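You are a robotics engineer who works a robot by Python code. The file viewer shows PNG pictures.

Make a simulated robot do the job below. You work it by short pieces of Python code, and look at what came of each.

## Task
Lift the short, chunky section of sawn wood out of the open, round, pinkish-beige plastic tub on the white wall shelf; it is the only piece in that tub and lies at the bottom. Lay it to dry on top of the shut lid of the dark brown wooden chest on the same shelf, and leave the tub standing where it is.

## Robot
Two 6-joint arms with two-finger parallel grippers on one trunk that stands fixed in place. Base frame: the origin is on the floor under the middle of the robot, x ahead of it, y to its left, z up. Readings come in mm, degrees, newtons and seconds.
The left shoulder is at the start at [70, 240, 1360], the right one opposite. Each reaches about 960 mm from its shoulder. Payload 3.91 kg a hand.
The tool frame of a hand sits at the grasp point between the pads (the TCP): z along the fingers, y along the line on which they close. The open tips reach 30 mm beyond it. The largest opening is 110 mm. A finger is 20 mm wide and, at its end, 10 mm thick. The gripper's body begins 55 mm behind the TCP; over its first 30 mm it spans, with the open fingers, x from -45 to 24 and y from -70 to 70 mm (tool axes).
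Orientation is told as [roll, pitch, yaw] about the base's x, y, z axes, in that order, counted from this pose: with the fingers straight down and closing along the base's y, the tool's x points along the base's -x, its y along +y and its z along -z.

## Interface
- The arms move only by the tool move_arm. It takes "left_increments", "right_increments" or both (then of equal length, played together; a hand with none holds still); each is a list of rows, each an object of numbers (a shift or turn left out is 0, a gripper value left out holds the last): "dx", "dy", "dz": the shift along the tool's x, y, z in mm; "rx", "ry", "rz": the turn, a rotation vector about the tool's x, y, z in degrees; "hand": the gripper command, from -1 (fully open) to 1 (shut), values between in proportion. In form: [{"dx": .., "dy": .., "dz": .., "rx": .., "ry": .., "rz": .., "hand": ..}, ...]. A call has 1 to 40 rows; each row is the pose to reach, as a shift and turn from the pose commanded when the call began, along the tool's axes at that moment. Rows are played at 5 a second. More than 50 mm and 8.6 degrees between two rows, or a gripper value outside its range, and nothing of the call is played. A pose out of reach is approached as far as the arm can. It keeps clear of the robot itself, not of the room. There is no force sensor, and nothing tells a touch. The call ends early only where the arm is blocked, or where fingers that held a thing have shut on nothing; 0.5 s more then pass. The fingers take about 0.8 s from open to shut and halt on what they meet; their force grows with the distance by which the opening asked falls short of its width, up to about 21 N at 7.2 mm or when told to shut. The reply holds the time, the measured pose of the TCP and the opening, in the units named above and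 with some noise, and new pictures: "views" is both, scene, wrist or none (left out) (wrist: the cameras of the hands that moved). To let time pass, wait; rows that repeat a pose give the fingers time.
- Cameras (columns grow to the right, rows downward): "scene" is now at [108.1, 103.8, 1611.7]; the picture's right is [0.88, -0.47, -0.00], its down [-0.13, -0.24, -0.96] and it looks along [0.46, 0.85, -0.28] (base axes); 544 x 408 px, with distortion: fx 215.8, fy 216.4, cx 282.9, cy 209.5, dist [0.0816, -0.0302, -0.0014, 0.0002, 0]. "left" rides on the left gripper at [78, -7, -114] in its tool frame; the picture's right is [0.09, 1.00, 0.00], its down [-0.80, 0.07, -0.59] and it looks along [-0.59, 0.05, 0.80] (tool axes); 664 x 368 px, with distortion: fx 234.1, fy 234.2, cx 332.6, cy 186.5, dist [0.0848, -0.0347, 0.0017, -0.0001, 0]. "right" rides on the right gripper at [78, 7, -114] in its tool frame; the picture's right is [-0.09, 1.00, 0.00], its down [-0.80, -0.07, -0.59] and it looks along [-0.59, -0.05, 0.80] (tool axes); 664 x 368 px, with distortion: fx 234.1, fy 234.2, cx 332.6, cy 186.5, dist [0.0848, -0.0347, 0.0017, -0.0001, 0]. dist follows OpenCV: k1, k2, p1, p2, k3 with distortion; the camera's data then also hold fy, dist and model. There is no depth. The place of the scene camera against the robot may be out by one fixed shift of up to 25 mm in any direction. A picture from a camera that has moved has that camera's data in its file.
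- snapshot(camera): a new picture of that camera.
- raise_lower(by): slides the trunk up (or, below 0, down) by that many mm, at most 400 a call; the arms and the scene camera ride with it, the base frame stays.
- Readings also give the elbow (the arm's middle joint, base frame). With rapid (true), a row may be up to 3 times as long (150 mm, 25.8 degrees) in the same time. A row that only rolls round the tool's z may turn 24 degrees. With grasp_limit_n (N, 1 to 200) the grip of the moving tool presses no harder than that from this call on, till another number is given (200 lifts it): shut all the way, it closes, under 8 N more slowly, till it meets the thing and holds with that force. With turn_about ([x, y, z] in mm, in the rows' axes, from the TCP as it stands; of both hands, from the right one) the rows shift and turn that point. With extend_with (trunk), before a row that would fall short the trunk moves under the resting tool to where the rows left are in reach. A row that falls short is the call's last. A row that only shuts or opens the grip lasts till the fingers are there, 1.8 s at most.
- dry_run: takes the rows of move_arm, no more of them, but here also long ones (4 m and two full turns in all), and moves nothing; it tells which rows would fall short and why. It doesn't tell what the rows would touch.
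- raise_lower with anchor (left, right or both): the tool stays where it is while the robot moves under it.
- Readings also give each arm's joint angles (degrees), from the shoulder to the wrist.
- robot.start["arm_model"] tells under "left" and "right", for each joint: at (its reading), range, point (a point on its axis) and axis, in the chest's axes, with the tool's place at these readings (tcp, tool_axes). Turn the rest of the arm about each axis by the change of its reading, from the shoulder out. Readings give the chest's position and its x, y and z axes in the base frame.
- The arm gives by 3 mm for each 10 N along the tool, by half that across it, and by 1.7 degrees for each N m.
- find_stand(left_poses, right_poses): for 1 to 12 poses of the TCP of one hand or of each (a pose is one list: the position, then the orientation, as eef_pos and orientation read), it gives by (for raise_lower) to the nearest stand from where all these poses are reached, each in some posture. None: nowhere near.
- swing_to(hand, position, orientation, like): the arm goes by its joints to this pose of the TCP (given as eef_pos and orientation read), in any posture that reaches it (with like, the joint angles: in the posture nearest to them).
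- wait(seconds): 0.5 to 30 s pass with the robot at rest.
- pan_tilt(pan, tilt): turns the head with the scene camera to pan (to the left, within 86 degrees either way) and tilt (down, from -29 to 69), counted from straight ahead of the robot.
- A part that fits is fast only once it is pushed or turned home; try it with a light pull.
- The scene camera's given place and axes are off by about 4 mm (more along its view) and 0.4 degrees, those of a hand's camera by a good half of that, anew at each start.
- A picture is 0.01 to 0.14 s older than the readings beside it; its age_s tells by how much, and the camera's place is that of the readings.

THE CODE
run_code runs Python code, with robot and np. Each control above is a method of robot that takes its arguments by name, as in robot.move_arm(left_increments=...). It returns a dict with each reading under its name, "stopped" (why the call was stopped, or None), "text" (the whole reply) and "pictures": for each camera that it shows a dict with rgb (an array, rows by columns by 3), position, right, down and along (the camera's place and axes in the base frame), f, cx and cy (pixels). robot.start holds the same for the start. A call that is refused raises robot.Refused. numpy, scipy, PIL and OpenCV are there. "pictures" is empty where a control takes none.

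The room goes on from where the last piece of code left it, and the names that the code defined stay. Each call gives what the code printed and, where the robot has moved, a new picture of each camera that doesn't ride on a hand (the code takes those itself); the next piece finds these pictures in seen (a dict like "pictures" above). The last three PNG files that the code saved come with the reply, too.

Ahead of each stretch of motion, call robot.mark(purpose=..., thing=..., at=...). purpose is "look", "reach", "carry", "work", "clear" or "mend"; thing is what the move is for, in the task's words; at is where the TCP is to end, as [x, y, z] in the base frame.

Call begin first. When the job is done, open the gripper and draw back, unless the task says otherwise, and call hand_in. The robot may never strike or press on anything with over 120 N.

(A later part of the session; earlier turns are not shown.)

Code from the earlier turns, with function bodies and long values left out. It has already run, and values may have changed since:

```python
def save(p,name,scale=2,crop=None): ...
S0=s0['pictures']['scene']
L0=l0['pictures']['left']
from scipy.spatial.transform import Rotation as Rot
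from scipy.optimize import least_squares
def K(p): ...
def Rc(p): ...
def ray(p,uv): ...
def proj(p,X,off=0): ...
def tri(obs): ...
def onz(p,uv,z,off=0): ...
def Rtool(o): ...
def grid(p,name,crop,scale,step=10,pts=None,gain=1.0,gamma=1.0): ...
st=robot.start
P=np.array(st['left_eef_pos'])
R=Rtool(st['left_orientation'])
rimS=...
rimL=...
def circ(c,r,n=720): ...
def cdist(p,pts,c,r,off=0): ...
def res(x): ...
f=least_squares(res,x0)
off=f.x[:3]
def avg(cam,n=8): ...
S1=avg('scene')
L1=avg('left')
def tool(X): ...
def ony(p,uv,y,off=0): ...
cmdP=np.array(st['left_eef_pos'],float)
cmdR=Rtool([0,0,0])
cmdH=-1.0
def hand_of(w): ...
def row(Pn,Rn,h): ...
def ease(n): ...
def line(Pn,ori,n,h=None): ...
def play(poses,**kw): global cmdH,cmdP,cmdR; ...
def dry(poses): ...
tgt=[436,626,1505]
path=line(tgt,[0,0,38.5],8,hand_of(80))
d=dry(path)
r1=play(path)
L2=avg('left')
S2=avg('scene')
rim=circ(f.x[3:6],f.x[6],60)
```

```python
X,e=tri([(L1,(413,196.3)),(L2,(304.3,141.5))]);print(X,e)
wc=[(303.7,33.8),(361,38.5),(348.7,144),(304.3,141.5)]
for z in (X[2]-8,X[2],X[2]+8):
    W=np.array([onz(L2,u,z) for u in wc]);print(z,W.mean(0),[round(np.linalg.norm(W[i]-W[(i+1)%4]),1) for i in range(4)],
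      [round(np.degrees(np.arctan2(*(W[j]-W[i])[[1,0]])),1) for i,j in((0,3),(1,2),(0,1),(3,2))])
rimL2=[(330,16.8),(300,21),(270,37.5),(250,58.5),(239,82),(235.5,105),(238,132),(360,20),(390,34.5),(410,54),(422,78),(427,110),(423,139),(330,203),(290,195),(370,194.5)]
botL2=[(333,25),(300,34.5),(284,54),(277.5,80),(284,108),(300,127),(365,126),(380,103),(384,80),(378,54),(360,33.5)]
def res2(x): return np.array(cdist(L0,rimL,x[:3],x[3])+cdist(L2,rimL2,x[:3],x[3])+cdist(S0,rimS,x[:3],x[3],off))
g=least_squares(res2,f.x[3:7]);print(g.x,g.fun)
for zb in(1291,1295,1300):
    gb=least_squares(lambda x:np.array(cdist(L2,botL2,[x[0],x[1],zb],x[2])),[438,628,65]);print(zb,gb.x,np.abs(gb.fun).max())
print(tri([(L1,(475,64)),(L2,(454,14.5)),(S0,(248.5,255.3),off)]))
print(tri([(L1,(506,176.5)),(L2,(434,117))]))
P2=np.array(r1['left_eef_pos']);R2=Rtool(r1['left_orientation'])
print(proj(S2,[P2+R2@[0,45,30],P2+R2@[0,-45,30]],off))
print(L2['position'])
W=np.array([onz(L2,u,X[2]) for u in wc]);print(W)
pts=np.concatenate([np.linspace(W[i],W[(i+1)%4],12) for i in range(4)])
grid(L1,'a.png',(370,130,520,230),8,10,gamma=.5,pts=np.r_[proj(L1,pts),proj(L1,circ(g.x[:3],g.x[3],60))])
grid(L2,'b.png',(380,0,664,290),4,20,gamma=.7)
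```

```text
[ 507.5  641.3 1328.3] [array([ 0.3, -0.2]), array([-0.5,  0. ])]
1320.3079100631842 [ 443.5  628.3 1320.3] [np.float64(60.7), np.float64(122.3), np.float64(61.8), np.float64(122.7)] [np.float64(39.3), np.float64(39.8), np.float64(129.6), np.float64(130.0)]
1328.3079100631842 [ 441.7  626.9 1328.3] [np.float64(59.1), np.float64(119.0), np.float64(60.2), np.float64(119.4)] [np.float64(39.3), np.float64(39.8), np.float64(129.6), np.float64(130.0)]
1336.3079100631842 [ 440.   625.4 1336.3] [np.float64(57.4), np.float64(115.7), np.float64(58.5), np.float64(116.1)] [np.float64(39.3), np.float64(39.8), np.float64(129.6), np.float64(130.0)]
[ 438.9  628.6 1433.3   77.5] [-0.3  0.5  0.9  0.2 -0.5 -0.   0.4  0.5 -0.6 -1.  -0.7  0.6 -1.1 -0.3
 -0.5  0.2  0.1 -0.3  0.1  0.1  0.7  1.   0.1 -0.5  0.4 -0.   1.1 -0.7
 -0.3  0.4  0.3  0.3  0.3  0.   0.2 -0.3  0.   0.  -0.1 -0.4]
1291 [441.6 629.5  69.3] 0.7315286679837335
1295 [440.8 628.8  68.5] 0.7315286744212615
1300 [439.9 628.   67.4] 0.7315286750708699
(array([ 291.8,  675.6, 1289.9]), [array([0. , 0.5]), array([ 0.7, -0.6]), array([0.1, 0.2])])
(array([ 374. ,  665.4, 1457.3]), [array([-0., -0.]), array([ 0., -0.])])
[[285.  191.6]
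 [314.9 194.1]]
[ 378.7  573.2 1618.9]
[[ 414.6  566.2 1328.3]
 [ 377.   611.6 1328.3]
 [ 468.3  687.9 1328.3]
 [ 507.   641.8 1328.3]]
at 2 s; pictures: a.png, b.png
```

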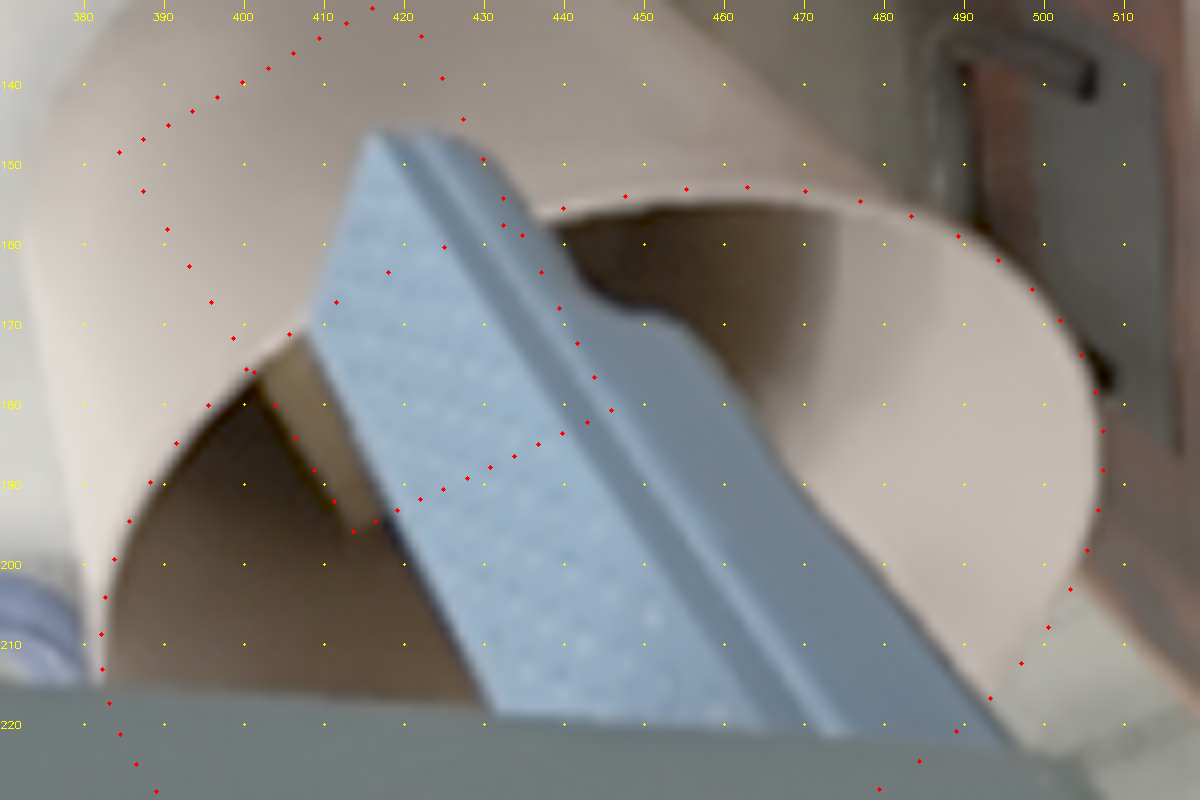

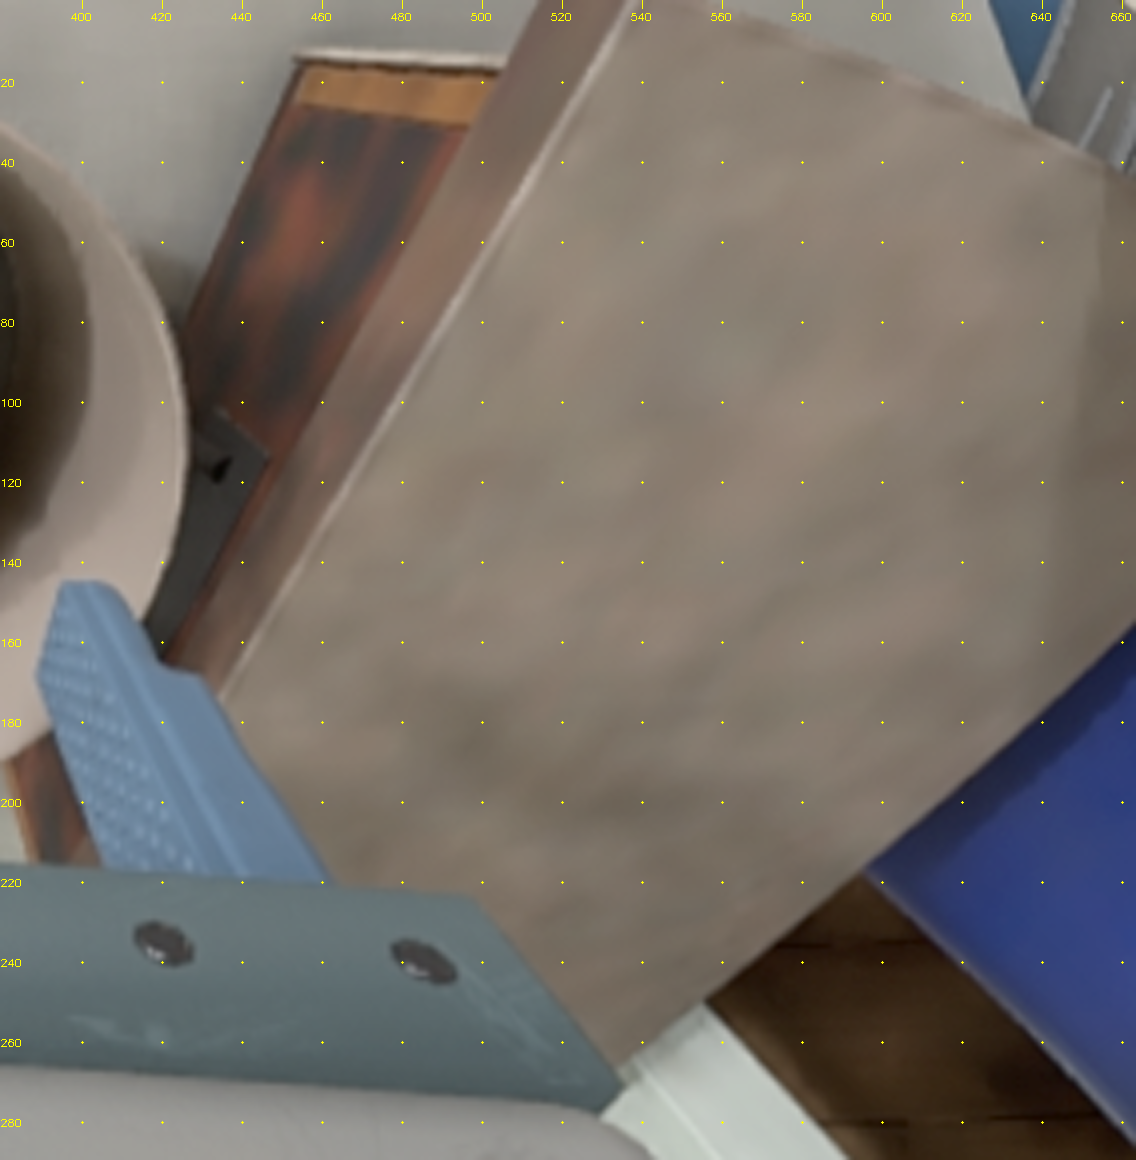

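```python
print(proj(L2,[P2+[0,0,1.4]+R2@[10,-40.5,30],P2+[0,0,1.4]+R2@[10,40.5,30]]))
G=[439.5,624.8,1337]
robot.mark(purpose='reach',thing='short, chunky section of sawn wood in the tub',at=G)
r2=play(line(G,[0,0,39.5],10))
print(r2['stopped'])
L3=avg('left',4);S3=avg('scene',4)
grid(L3,'a.png',(0,0,664,368),2,50,pts=proj(L3,pts),gamma=.6)
grid(S3,'c.png',(240,140,350,270),7,10,gamma=.8,pts=proj(S3,circ(g.x[:3],g.x[3],30),off))
```

```text
[[272.1 134.4]
 [393.9 144.5]]
t: 5.2
left_eef_pos: [435.8, 624.9, 1336.9]
left_orientation: [0.1, 0.0, 39.4]
left_width: 81.0
left_joint angles: [6.2, 108.4, 0.0, 94.0, 108.6, -95.0, 43.2]
left_elbow: [77.7, 627.6, 1490.2]
right_eef_pos: [353.3, -528.6, 1440.0]
right_orientation: [0.0, 0.1, 0.0]
right_width: 109.9
right_joint angles: [24.7, 113.8, 0.0, 108.2, 120.0, -106.4, 17.4]
right_elbow: [18.1, -614.8, 1520.1]
left joints allow a turn about the tool's z of: [210.0, -120.0]
trunk travel left (down, up): [-855.0, 85.0]
chest position: [1.6, 0.2, 1360.0]
chest axes: [[1.0, 0.0, -0.0015], [0.0, 1.0, -0.0003], [0.0015, 0.0003, 1.0]]
head pan, tilt: [61.6, 16.0]
None
at 5 s; pictures: scene, a.png, c.png
```

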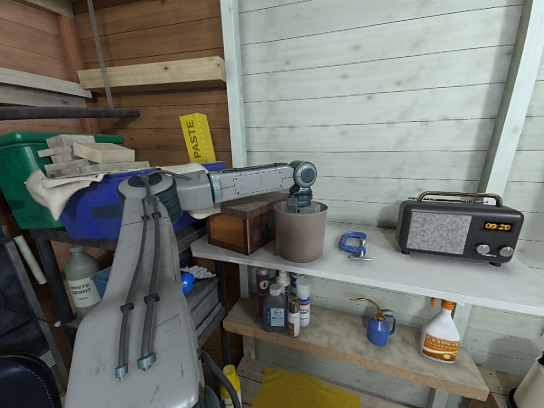

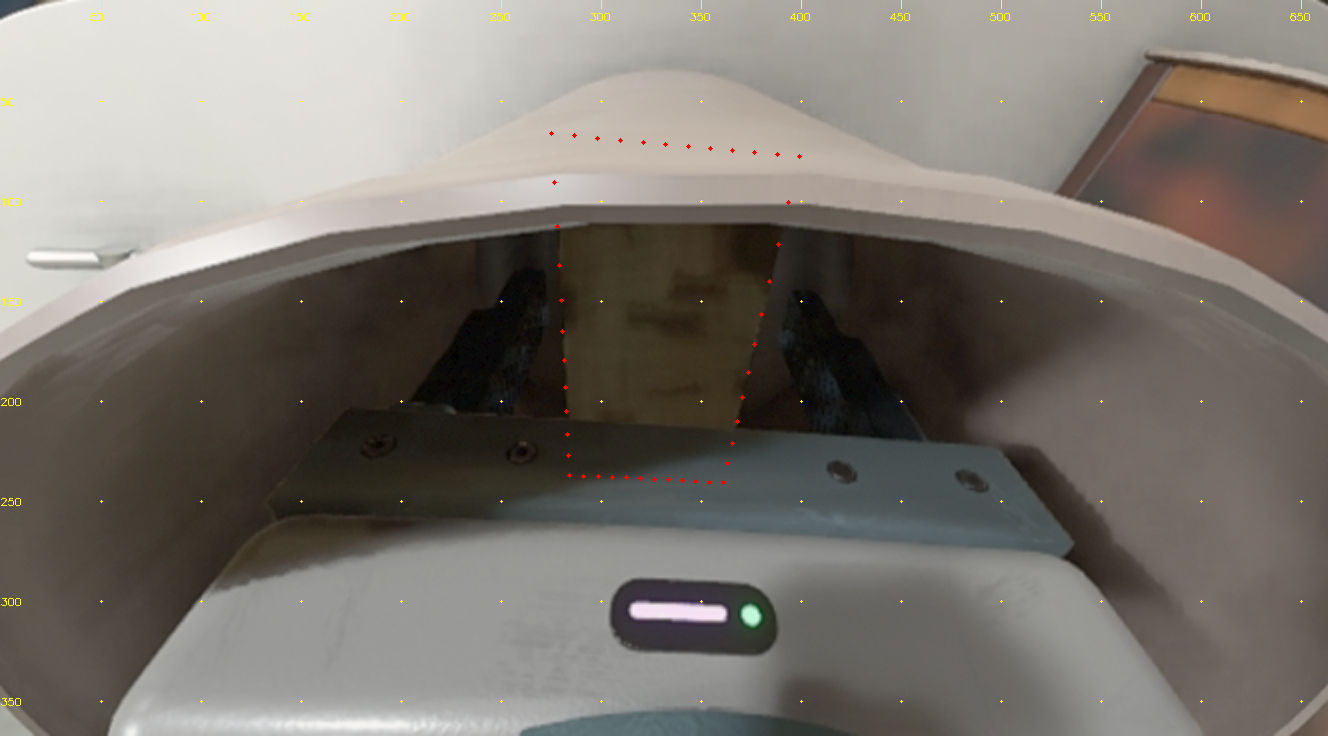

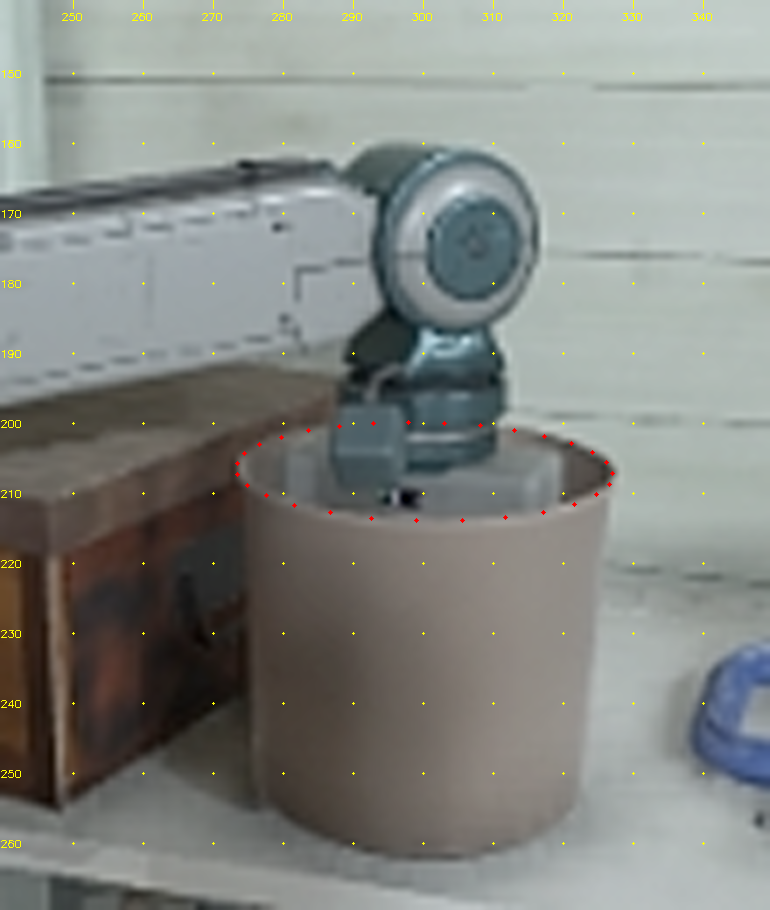

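```python
print(L3['position']-Rtool(r2['left_orientation'])@[78,-7,-114])
robot.mark(purpose='reach',thing='short, chunky section of sawn wood in the tub',at=G)
r3=play([(cmdP,cmdR,1.0)])
L4=avg('left',4)
grid(L4,'a.png',(180,60,500,260),4,20,pts=proj(L4,pts),gamma=.5)
# lid outline
for uv in [(535,265),(600,213),(660,158),(660,42),(580,12),(530,10),(440,168)]: print(uv,onz(L2,uv,1431.5))
print(tri([(L2,(535,265)),(S0,(251,189.2),off)]))
for uv in [(533.3,85),(533,244.5),(660,33),(660,212)]: print(uv,onz(L1,uv,1431.5))
```

```text
[ 436.6  625.2 1337.9]
t: 6.7
left_eef_pos: [435.9, 624.3, 1339.0]
left_orientation: [0.0, 0.0, 39.4]
left_width: 59.5
left_joint angles: [6.0, 108.7, 0.0, 93.9, 108.9, -94.8, 43.1]
left_elbow: [72.9, 626.1, 1492.2]
right_eef_pos: [353.1, -528.6, 1440.0]
right_orientation: [0.0, 0.1, 0.0]
right_width: 109.9
right_joint angles: [24.7, 113.8, 0.0, 108.2, 120.0, -106.4, 17.4]
right_elbow: [18.1, -614.8, 1520.1]
left joints allow a turn about the tool's z of: [210.0, -120.0]
trunk travel left (down, up): [-855.0, 85.0]
chest position: [1.3, 0.2, 1360.1]
chest axes: [[1.0, 0.0, -0.0013], [0.0, 1.0, -0.0002], [0.0013, 0.0002, 1.0]]
head pan, tilt: [61.6, 16.0]
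(535, 265) [ 394.2  935.8 1431.5]
(600, 213) [ 315.   891.1 1431.5]
(660, 158) [ 258.2  856.  1431.5]
(660, 42) [ 238.1  745.4 1431.5]
(580, 12) [ 275.4  687.2 1431.5]
(530, 10) [ 296.8  663.7 1431.5]
(440, 168) [ 395.8  726.4 1431.5]
(array([ 394.1,  916.8, 1440.4]), [array([-1.1, -0.4]), array([-0.2, -0.2])])
(533.3, 85) [ 287.4  659.8 1431.5]
(533, 244.5) [ 503.4  789.8 1431.5]
(660, 33) [ 232.6  749.5 1431.5]
(660, 212) [ 425.6  923.5 1431.5]
at 7 s; pictures: scene, a.png
```

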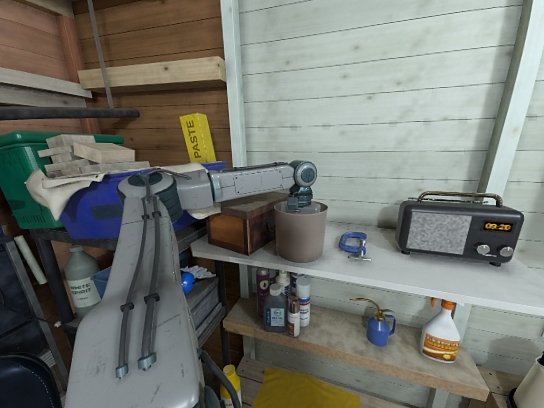

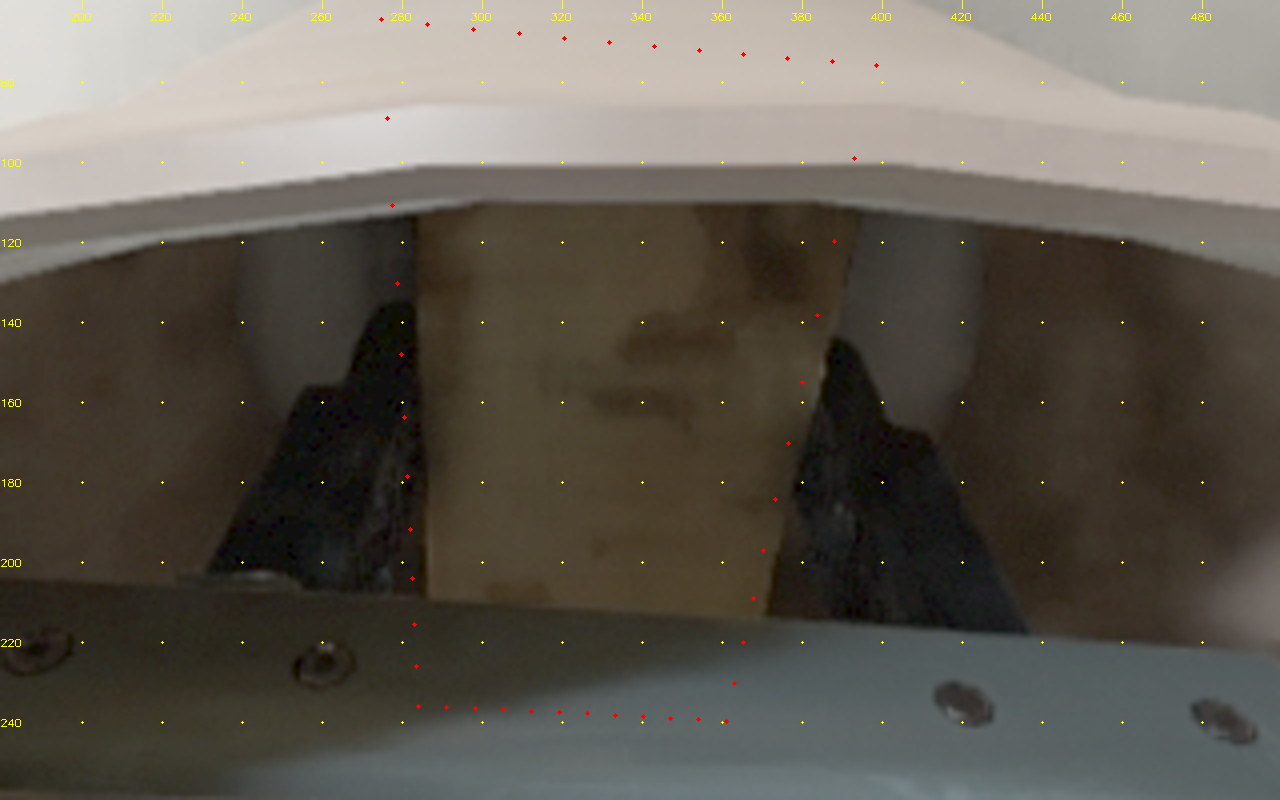

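```python
print('towel corner',tri([(S0,(221,210.7),off),(L1,(622,18))]))
from scipy.interpolate import interp1d
def bez(ps,n=40):
    t=np.linspace(0,1,n)[:,None];ps=[np.array(p,float) for p in ps]
    return (1-t)**3*ps[0]+3*t*(1-t)**2*ps[1]+3*t*t*(1-t)*ps[2]+t**3*ps[3]
H=np.array([349.,797,1494])
top=np.array([438.5,625.3,1490])
curve=np.r_[np.linspace(cmdP,top,30)[:-1],bez([top,top+[0,0,55],H+[0,0,45],H])]
sl=np.r_[0,np.cumsum(np.linalg.norm(np.diff(curve,axis=0),axis=1))]
s_top=np.linalg.norm(top-cmdP)
path=[]
for s in ease(20)*sl[-1]:
    u=np.clip((s-s_top-15)/(sl[-1]-s_top-30),0,1);u=u*u*(3-2*u)
    path.append((interp1d(sl,curve,axis=0)(min(s,sl[-1])),Rtool([0,0,39.5+u*(31-39.5)]),1.0))
print(np.array([p[0] for p in path]))
d=dry(path)
```

```text
towel corner (array([ 229.2,  706.7, 1428.7]), [array([0., 0.]), array([ 0. , -0.1])])
[[ 439.5  624.8 1339.7]
 [ 439.4  624.8 1347.5]
 [ 439.4  624.9 1359.8]
 [ 439.2  624.9 1376.1]
 [ 439.1  625.  1395.7]
 [ 439.   625.1 1418.2]
 [ 438.8  625.1 1442.9]
 [ 438.6  625.2 1469.3]
 [ 438.   626.3 1496.8]
 [ 429.   643.5 1516. ]
 [ 416.7  667.1 1524.8]
 [ 404.1  691.3 1528.7]
 [ 391.9  714.7 1529.4]
 [ 380.5  736.5 1527.9]
 [ 370.3  756.2 1524.3]
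 [ 361.5  773.  1519. ]
 [ 354.8  785.9 1512. ]
 [ 350.6  794.  1503.8]
 [ 349.1  796.7 1496.7]
 [ 349.   797.  1494. ]]
every row is in reach
at 7 s; pictures: scene
```

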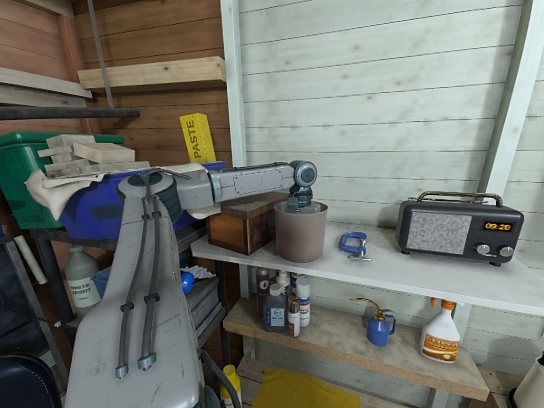

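```python
def plane_hit(p,uv,q,uv1,uv2,o1=0):
    n=np.cross(ray(q,uv1),ray(q,uv2));d=ray(p,uv);o=p['position']+o1
    return o+d*((q['position']-o)@n)/(d@n)
for uv in[(224.7,170),(225.3,194)]: print('bin far edge',plane_hit(S0,uv,L2,(597,217.5),(660,281),off))
for uv in[(226,162),(196,163),(160,167),(143,172),(103,177),(215,178),(205,114),(180,117)]:
    d=ray(S0,uv);o=S0['position']+off
    print(uv,[o+d*(y-o[1])/d[1] for y in(550,650,750,850,950)])
grid(S2,'a.png',(20,90,300,290),4,20,gamma=.7)
am=st['arm_model']['left']
def fk(q,ch=np.array([2,0.3,1360.4])):
    T=np.eye(4);out=[]
    for i in range(7):
        a=np.array(am['axis'][i]);p=np.array(am['point'][i]);out.append((T@np.r_[p,1])[:3]+ch)
        M=np.eye(4);M[:3,:3]=Rot.from_rotvec(a*np.radians(q[i]-am['at'][i])).as_matrix();M[:3,3]=p-M[:3,:3]@p;T=T@M
    return np.array(out),(T@np.r_[am['tcp'],1])[:3]+ch,T[:3,:3]@np.array(am['tool_axes']).T
def ik(Pn,Rn,q0):
    def e(q):
        _,p,Rr=fk(q);return np.r_[p-Pn,300*Rot.from_matrix(Rr.T@Rn).as_rotvec(),q[2]]
    return least_squares(e,q0).x
q=np.array(r3['left_joint angles']);print(fk(q)[0][3:],fk(q)[1])
for p in path[3::4]+[(np.array([349,797,1475.]),path[-1][1]),(np.array([380,800,1475.]),path[-1][1])]:
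    q=ik(p[0],p[1],q);print(p[0],q,fk(q)[0][3],fk(q)[0][4],fk(q)[0][5])
```

```text
bin far edge [ 312.9  976.3 1512.1]
bin far edge [ 306.9  972.9 1418.7]
(226, 162) [array([ 214.1,  550. , 1569.9]), array([ 239. ,  650. , 1563.3]), array([ 263.9,  750. , 1556.8]), array([ 288.9,  850. , 1550.3]), array([ 313.8,  950. , 1543.8])]
(196, 163) [array([ 159.8,  550. , 1569.2]), array([ 172.3,  650. , 1562.6]), array([ 184.7,  750. , 1556. ]), array([ 197.2,  850. , 1549.3]), array([ 209.6,  950. , 1542.7])]
(160, 167) [array([ 102.8,  550. , 1563.8]), array([ 102.2,  650. , 1555.9]), array([ 101.5,  750. , 1548. ]), array([ 100.9,  850. , 1540.1]), array([ 100.2,  950. , 1532.2])]
(143, 172) [array([  77.9,  550. , 1556.4]), array([  71.5,  650. , 1546.9]), array([  65.1,  750. , 1537.3]), array([  58.7,  850. , 1527.7]), array([  52.3,  950. , 1518.1])]
(103, 177) [array([  26.5,  550. , 1550.9]), array([   8.3,  650. , 1540.1]), array([  -9.9,  750. , 1529.2]), array([ -28.1,  850. , 1518.4]), array([ -46.3,  950. , 1507.5])]
(215, 178) [array([ 190.6,  550. , 1540.3]), array([ 210.1,  650. , 1527. ]), array([ 229.6,  750. , 1513.7]), array([ 249.1,  850. , 1500.4]), array([ 268.7,  950. , 1487.1])]
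(205, 114) [array([ 184.5,  550. , 1652.1]), array([ 202.6,  650. , 1664.5]), array([ 220.7,  750. , 1676.9]), array([ 238.8,  850. , 1689.3]), array([ 257. ,  950. , 1701.7])]
(180, 117) [array([ 144. ,  550. , 1644.3]), array([ 152.8,  650. , 1654.9]), array([ 161.6,  750. , 1665.6]), array([ 170.4,  850. , 1676.2]), array([ 179.2,  950. , 1686.8])]
[[  76.5  629.2 1493.8]
 [ 191.8  640.6 1510. ]
 [ 435.2  624.9 1530.4]
 [ 435.3  625.  1475.4]] [ 435.2  625.3 1340.4]
[ 439.2  624.9 1376.1] [  3.3 115.5   0.   90.7 115.5 -93.1  40.2] [  80.   611.  1538.2] [ 194.8  627.7 1553. ] [ 439.3  625.  1566.1]
[ 438.6  625.2 1469.3] [  0.9 127.2  -0.   81.5 126.8 -96.1  32.7] [  86.3  567.3 1609.4] [ 196.9  596.5 1633.5] [ 438.6  625.3 1659.3]
[ 404.1  691.3 1528.7] [   1.5  127.7   -0.    67.   124.9 -105.4   17.9] [  83.5  565.2 1612.3] [ 180.6  615.4 1653.9] [ 404.1  691.3 1718.7]
[ 361.5  773.  1519. ] [   2.6  122.1   -0.    55.9  116.  -109.7    1.1] [  80.2  588.1 1579.7] [ 162.4  656.8 1626.7] [ 361.5  773.  1709. ]
[ 349.  797. 1494.] [   4.8  118.2    0.    55.4  111.1 -109.7   -1.1] [  74.   602.1 1555.8] [ 153.9  674.3 1601.5] [ 349.  797. 1684.]
[ 349.  797. 1475.] [   7.5  115.5   -0.    58.3  108.2 -109.6    0.8] [  67.2  611.  1538.5] [ 149.7  680.9 1583. ] [ 349.  797. 1665.]
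[ 380.  800. 1475.] [  -2.7  119.7   -0.    52.9  115.9 -105.1   -1.9] [ 100.   597.2 1562.7] [ 181.6  671.5 1601.2] [ 380.  800. 1665.]
at 7 s; pictures: a.png
```

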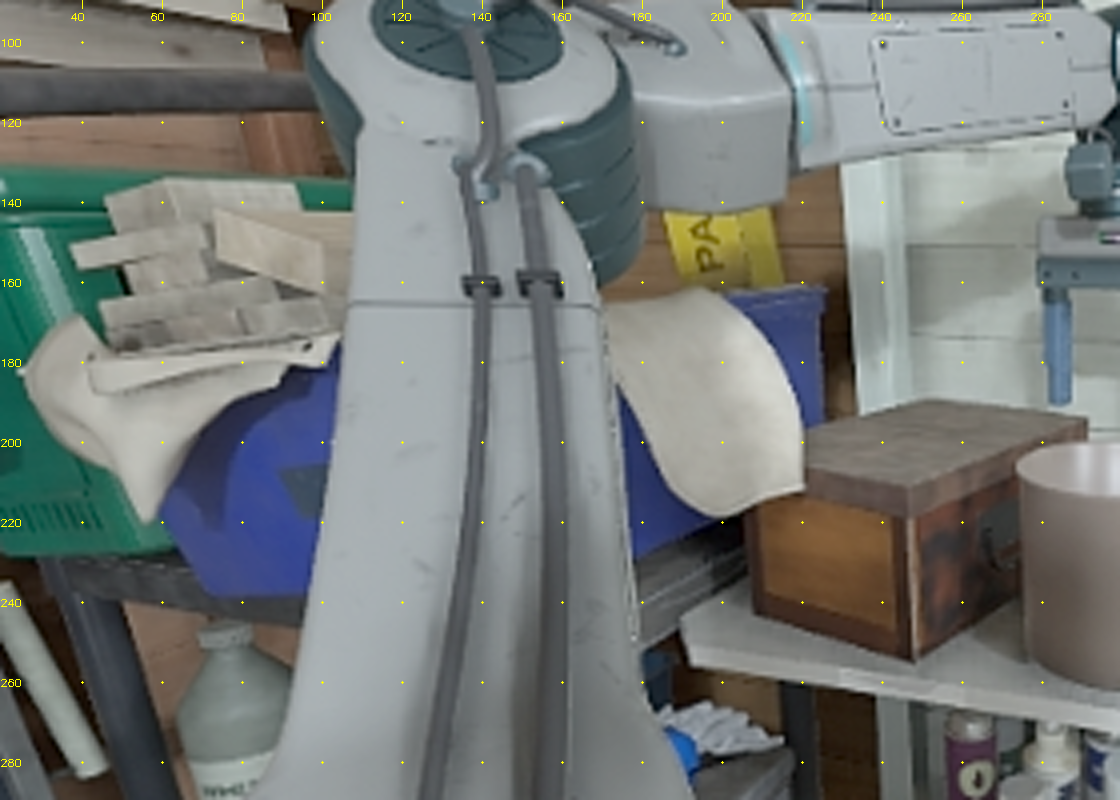

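```python
H=np.array([355.,797,1494])
curve=np.r_[np.linspace(cmdP,top,30)[:-1],bez([top,top+[0,0,55],H+[0,0,45],H])]
sl=np.r_[0,np.cumsum(np.linalg.norm(np.diff(curve,axis=0),axis=1))]
path=[]
for s in ease(22)*sl[-1]:
    u=np.clip((s-s_top-15)/(sl[-1]-s_top-30),0,1);u=u*u*(3-2*u)
    path.append((interp1d(sl,curve,axis=0)(min(s,sl[-1])),Rtool([0,0,39.5+u*(31-39.5)]),1.0))
robot.mark(purpose='carry',thing='section of sawn wood, onto the lid of the dark brown chest',at=[355,797,1475])
r4=play(path);print(r4['stopped'])
L5=avg('left');S5=avg('scene')
grid(L5,'a.png',(0,0,664,368),2,50,gamma=.8)
grid(S5,'c.png',(205,140,335,270),8,10,gamma=.8,pts=proj(S5,circ(g.x[:3],g.x[3],30),off))
```

```text
t: 12.2
left_eef_pos: [352.8, 798.4, 1494.8]
left_orientation: [0.0, 0.1, 31.0]
left_width: 59.5
left_joint angles: [4.1, 118.8, 0.0, 54.8, 111.8, -109.5, -1.3]
left_elbow: [76.6, 599.8, 1560.2]
right_eef_pos: [353.1, -528.2, 1438.1]
right_orientation: [0.0, 0.1, 0.0]
right_width: 109.9
right_joint angles: [24.7, 113.8, 0.0, 108.2, 120.0, -106.4, 17.4]
right_elbow: [18.1, -614.8, 1520.1]
left joints allow a turn about the tool's z of: [170.0, -170.0]
trunk travel left (down, up): [-855.0, 85.0]
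chest position: [2.7, 2.1, 1359.3]
chest axes: [[1.0, 0.0, -0.0013], [0.0, 1.0, -0.0007], [0.0013, 0.0007, 1.0]]
head pan, tilt: [61.6, 16.0]
None
at 12 s; pictures: scene, a.png, c.png
```

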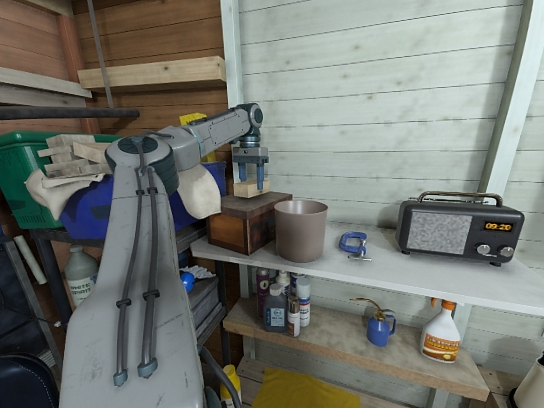

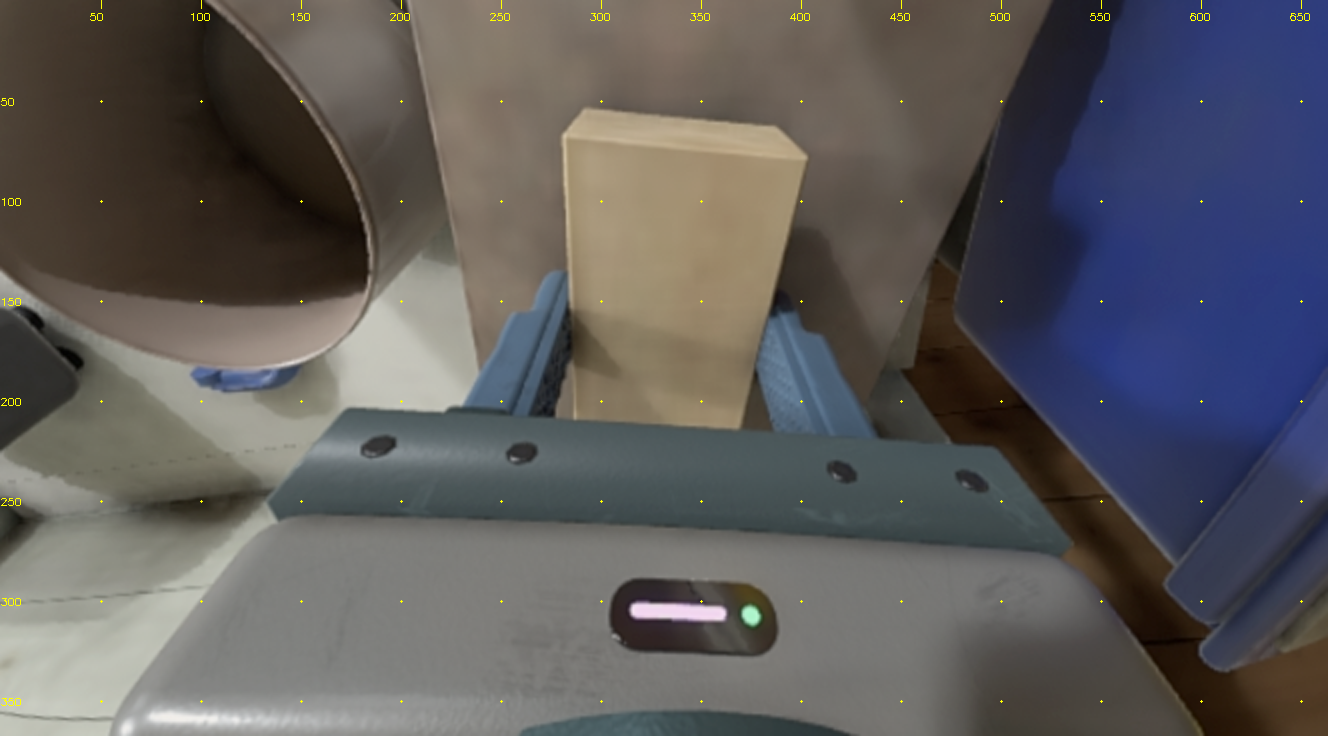

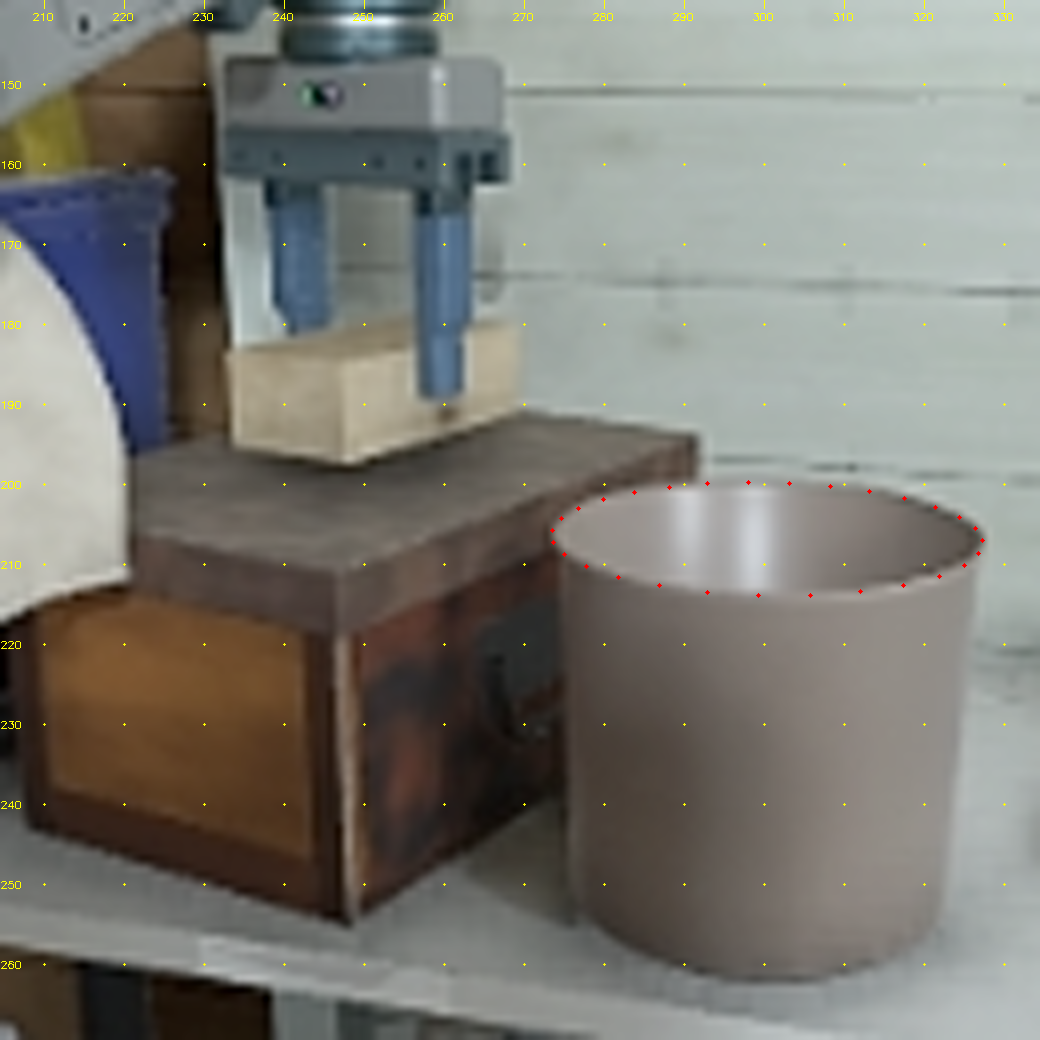

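```python
print(L5['position']-Rtool(r4['left_orientation'])@[78,-7,-114], S5['position'])
for a,b in [((248,197.4),(292,53.5)),((233.7,195),(388.5,63)),((247.7,185),(281,66)),((233,183.4),(403,77.5))]:
    print(tri([(S5,a,off),(L5,b)]))
for z in(1440,1445,1450,1455): print('bottom',z,np.linalg.norm(onz(L5,(292,53.5),z)-onz(L5,(388.5,63),z)))
for z in(1480,1485,1490): print('top',z,np.linalg.norm(onz(L5,(281,66),z)-onz(L5,(403,77.5),z)))
# lid edges
for uv in [(600,213),(660,158)]: print('lid left',plane_hit(L2,uv,L5,(523,2),(437,195)))
for uv in [(533.3,100),(533,240)]: print('lid right',plane_hit(L1,uv,L5,(205.5,2),(238.5,178)))
for uv in [(530,10),(440,168)]: print('lid right',plane_hit(L2,uv,L5,(205.5,2),(238.5,178)))
grid(L5,'a.png',(190,0,540,220),4,20,gamma=.8)
```

```text
[ 353.2  797.8 1495.3] [ 108.5  105.5 1611.6]
(array([ 321.4,  744.8, 1448.5]), [array([-0.1,  0. ]), array([-0.4,  0.3])])
(array([ 291.1,  794.1, 1449.8]), [array([-0.1, -0. ]), array([-0.2,  0.1])])
(array([ 321.9,  744.7, 1486.9]), [array([-0.3,  0.1]), array([-1.2,  1.2])])
(array([ 291.3,  794.1, 1487.2]), [array([-0.1, -0. ]), array([-0.4,  0.3])])
bottom 1440 61.17766630053007
bottom 1445 59.371950057893464
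bottom 1450 57.566233815256766
bottom 1455 55.76051757262013
top 1480 61.002520347225385
top 1485 58.645390503824046
top 1490 56.288260660422935
lid left [ 313.2  899.8 1426.4]
lid left [ 255.1  863.2 1426.7]
lid right [ 301.6  671.2 1427.5]
lid right [ 496.9  788.  1428.6]
lid right [ 294.4  666.3 1426.1]
lid right [ 396.   728.2 1429.2]
at 12 s; pictures: a.png
```

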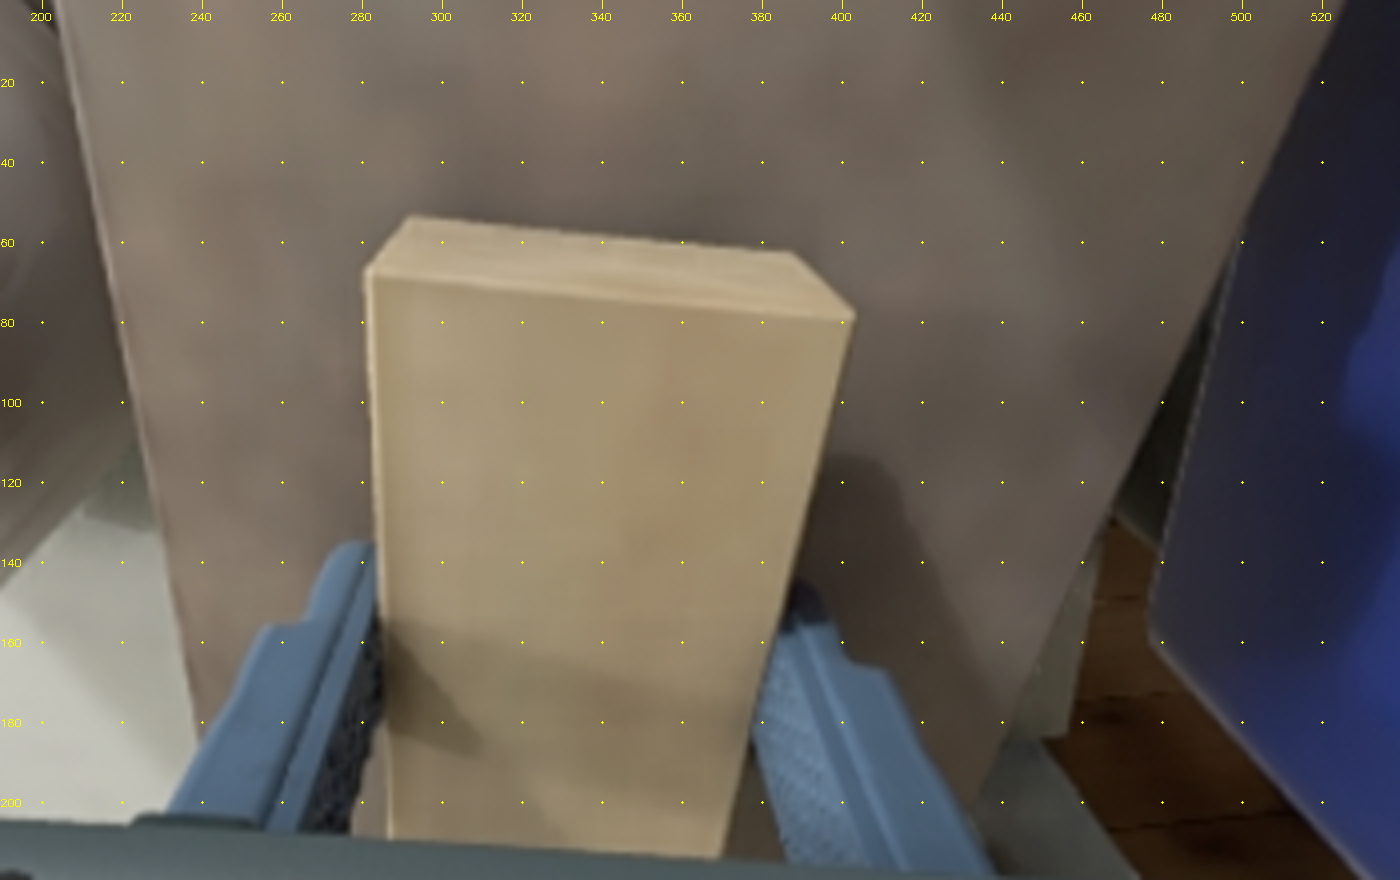

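```python
robot.mark(purpose='carry',thing='section of sawn wood, onto the lid of the dark brown chest',at=[355,797,1472.5])
r5=play(line([355,797,1472.5],[0,0,31],5));print(r5['stopped'])
L6=avg('left');S6=avg('scene')
print(L6['position']-Rtool(r5['left_orientation'])@[78,-7,-114])
grid(L6,'a.png',(190,0,540,220),4,20,gamma=.8,pts=[(292,53.5),(388.5,63),(281,66),(403,77.5)])
grid(S6,'c.png',(205,140,335,270),8,10,gamma=.8)
```

```text
t: 13.5
left_eef_pos: [351.4, 794.6, 1477.9]
left_orientation: [0.0, 0.0, 31.1]
left_width: 59.5
left_joint angles: [6.4, 116.3, 0.0, 57.5, 109.2, -109.2, 0.5]
left_elbow: [70.2, 606.9, 1544.3]
right_eef_pos: [352.9, -529.0, 1439.2]
right_orientation: [0.0, 0.1, 0.0]
right_width: 109.9
right_joint angles: [24.7, 113.8, 0.0, 108.3, 119.9, -106.4, 17.4]
right_elbow: [18.1, -614.8, 1520.1]
left joints allow a turn about the tool's z of: [170.0, -170.0]
trunk travel left (down, up): [-855.0, 85.0]
chest position: [1.6, -1.2, 1360.1]
chest axes: [[1.0, -0.0001, -0.0011], [0.0001, 1.0, 0.0006], [0.0011, -0.0006, 1.0]]
head pan, tilt: [61.6, 16.0]
None
[ 353.5  796.7 1479.1]
at 14 s; pictures: scene, a.png, c.png
```

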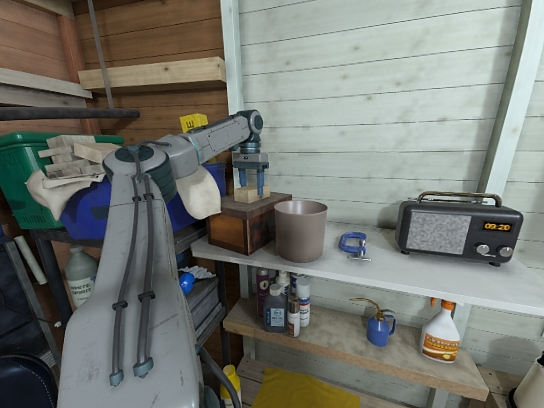

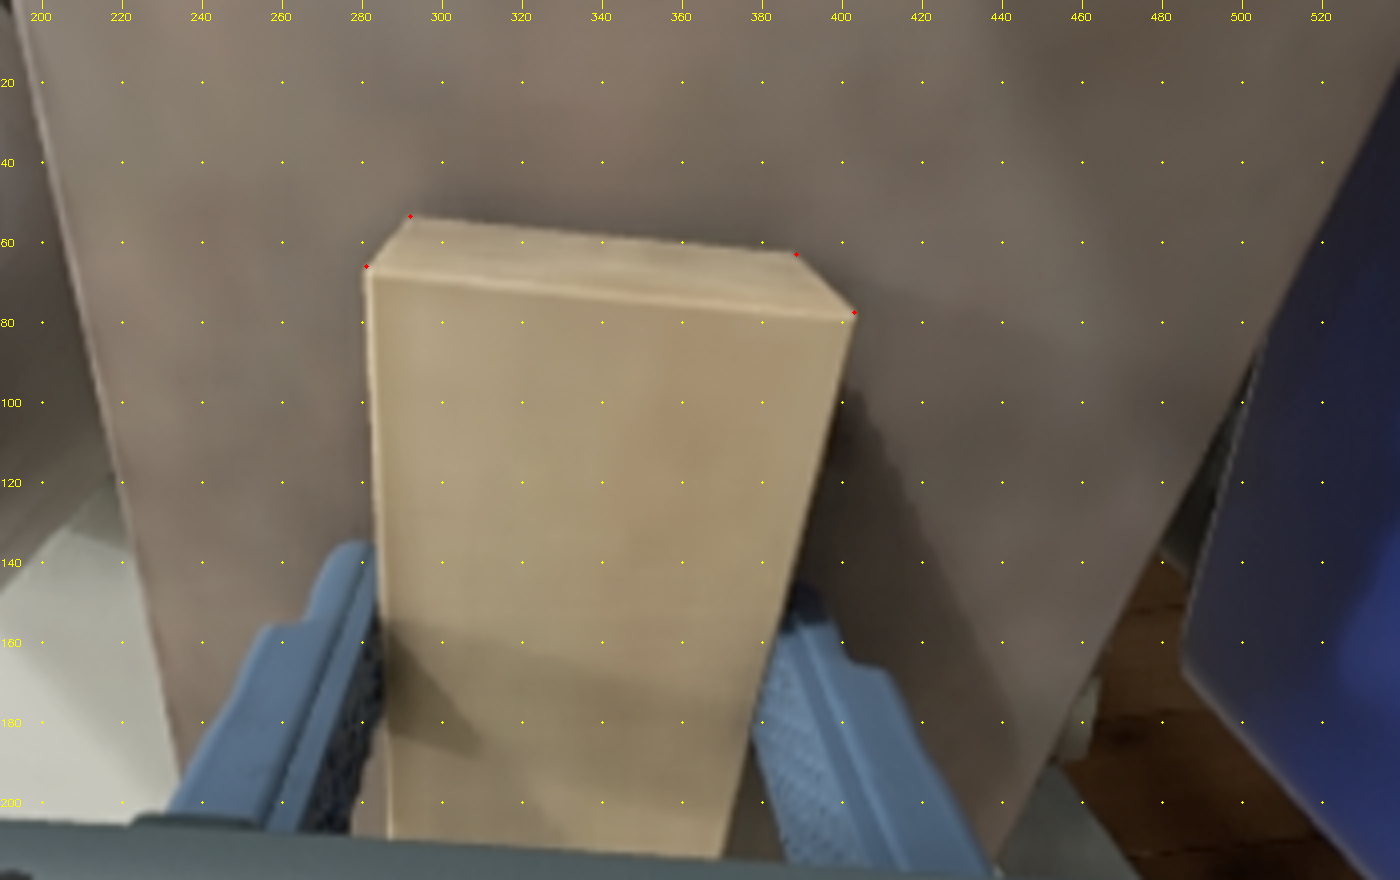

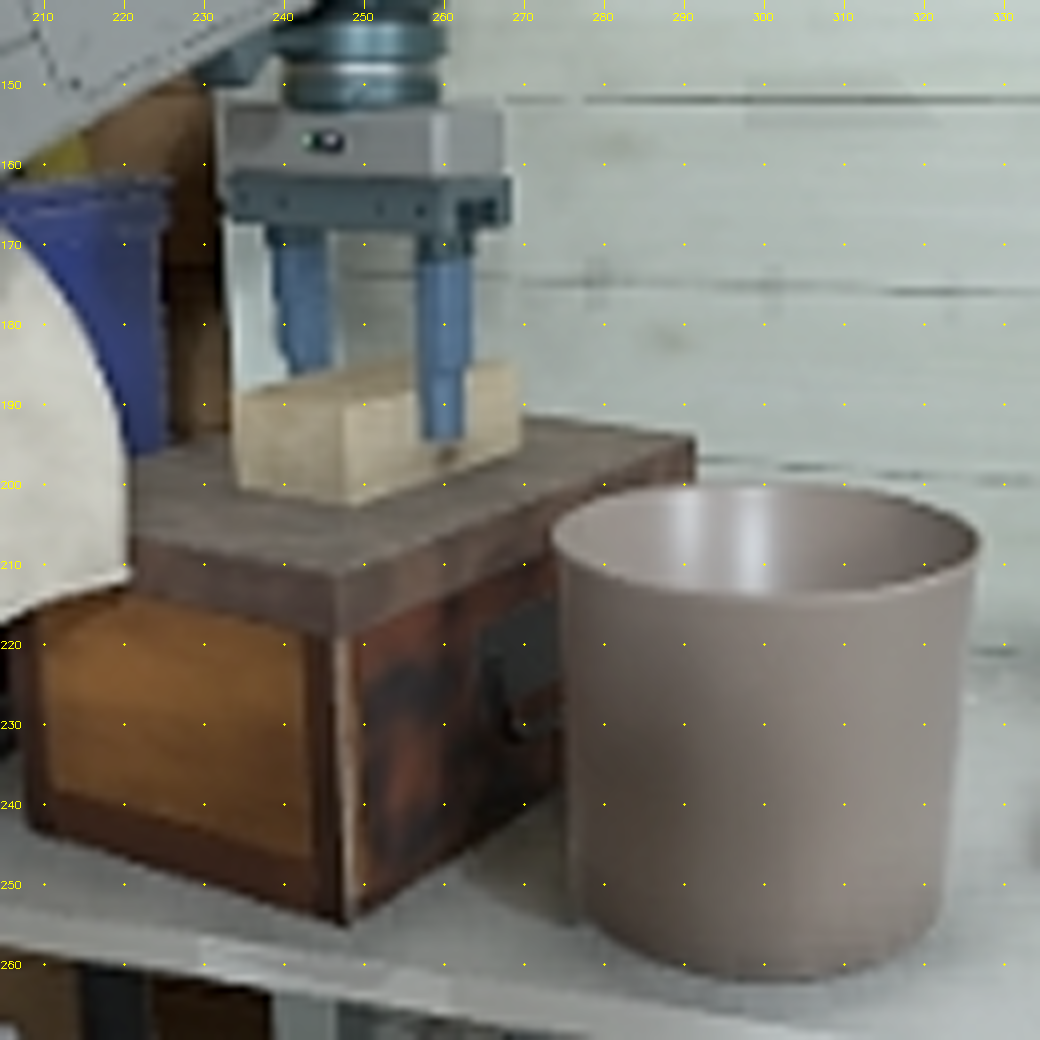

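```python
E=np.array([350.,690,1585])
c=np.r_[np.linspace(cmdP+[0,0,4],cmdP+[0,0,50],10)[:-1],bez([cmdP+[0,0,50],cmdP+[0,0,100],E+[0,50,0],E])]
sl=np.r_[0,np.cumsum(np.linalg.norm(np.diff(c,axis=0),axis=1))]
back=[(interp1d(sl,c,axis=0)(min(s,sl[-1])),cmdR,-1.0) for s in ease(9)*sl[-1]]
d=dry(back)
robot.mark(purpose='clear',thing='section of sawn wood on the lid of the chest',at=E.tolist())
r6=play([(cmdP,cmdR,-1.0)])
if r6['left_width']>90 and 'every row' in d['text']:
    r7=play(back)
L7=avg('left',4);S7=avg('scene',4)
grid(L7,'a.png',(0,0,664,368),2,50,gamma=.8,pts=proj(L7,circ(g.x[:3],g.x[3],30)))
grid(S7,'c.png',(195,130,385,280),6,10,gamma=.8,pts=proj(S7,circ(g.x[:3],g.x[3],30),off))
```

```text
every row is in reach
t: 14.9
left_eef_pos: [352.3, 796.5, 1472.0]
left_orientation: [0.1, 0.2, 31.1]
left_width: 109.7
left_joint angles: [7.0, 115.7, 0.0, 58.4, 108.5, -109.2, 1.1]
left_elbow: [69.1, 611.5, 1537.0]
right_eef_pos: [353.3, -529.4, 1439.0]
right_orientation: [0.0, 0.1, 0.0]
right_width: 109.9
right_joint angles: [24.7, 113.9, 0.0, 108.2, 120.0, -106.3, 17.3]
right_elbow: [19.0, -614.0, 1519.0]
left joints allow a turn about the tool's z of: [170.0, -170.0]
trunk travel left (down, up): [-855.0, 85.0]
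chest position: [2.7, 0.9, 1359.3]
chest axes: [[1.0, 0.0, -0.0014], [0.0, 1.0, -0.0004], [0.0014, 0.0004, 1.0]]
head pan, tilt: [61.6, 16.0]
t: 17.9
left_eef_pos: [348.2, 689.8, 1584.9]
left_orientation: [0.1, 0.2, 31.1]
left_width: 109.7
left_joint angles: [9.0, 129.3, 0.0, 65.0, 123.1, -114.0, 10.2]
left_elbow: [50.0, 556.7, 1618.7]
right_eef_pos: [353.0, -529.9, 1438.8]
right_orientation: [0.0, 0.1, 0.0]
right_width: 109.9
right_joint angles: [24.7, 113.9, 0.0, 108.2, 120.0, -106.4, 17.3]
right_elbow: [19.0, -614.0, 1519.0]
left joints allow a turn about the tool's z of: [180.0, -160.0]
trunk travel left (down, up): [-855.0, 85.0]
chest position: [2.5, 0.5, 1359.4]
chest axes: [[1.0, 0.0, -0.0012], [0.0, 1.0, -0.0001], [0.0012, 0.0001, 1.0]]
head pan, tilt: [61.6, 16.0]
at 18 s; pictures: scene, a.png, c.png
```

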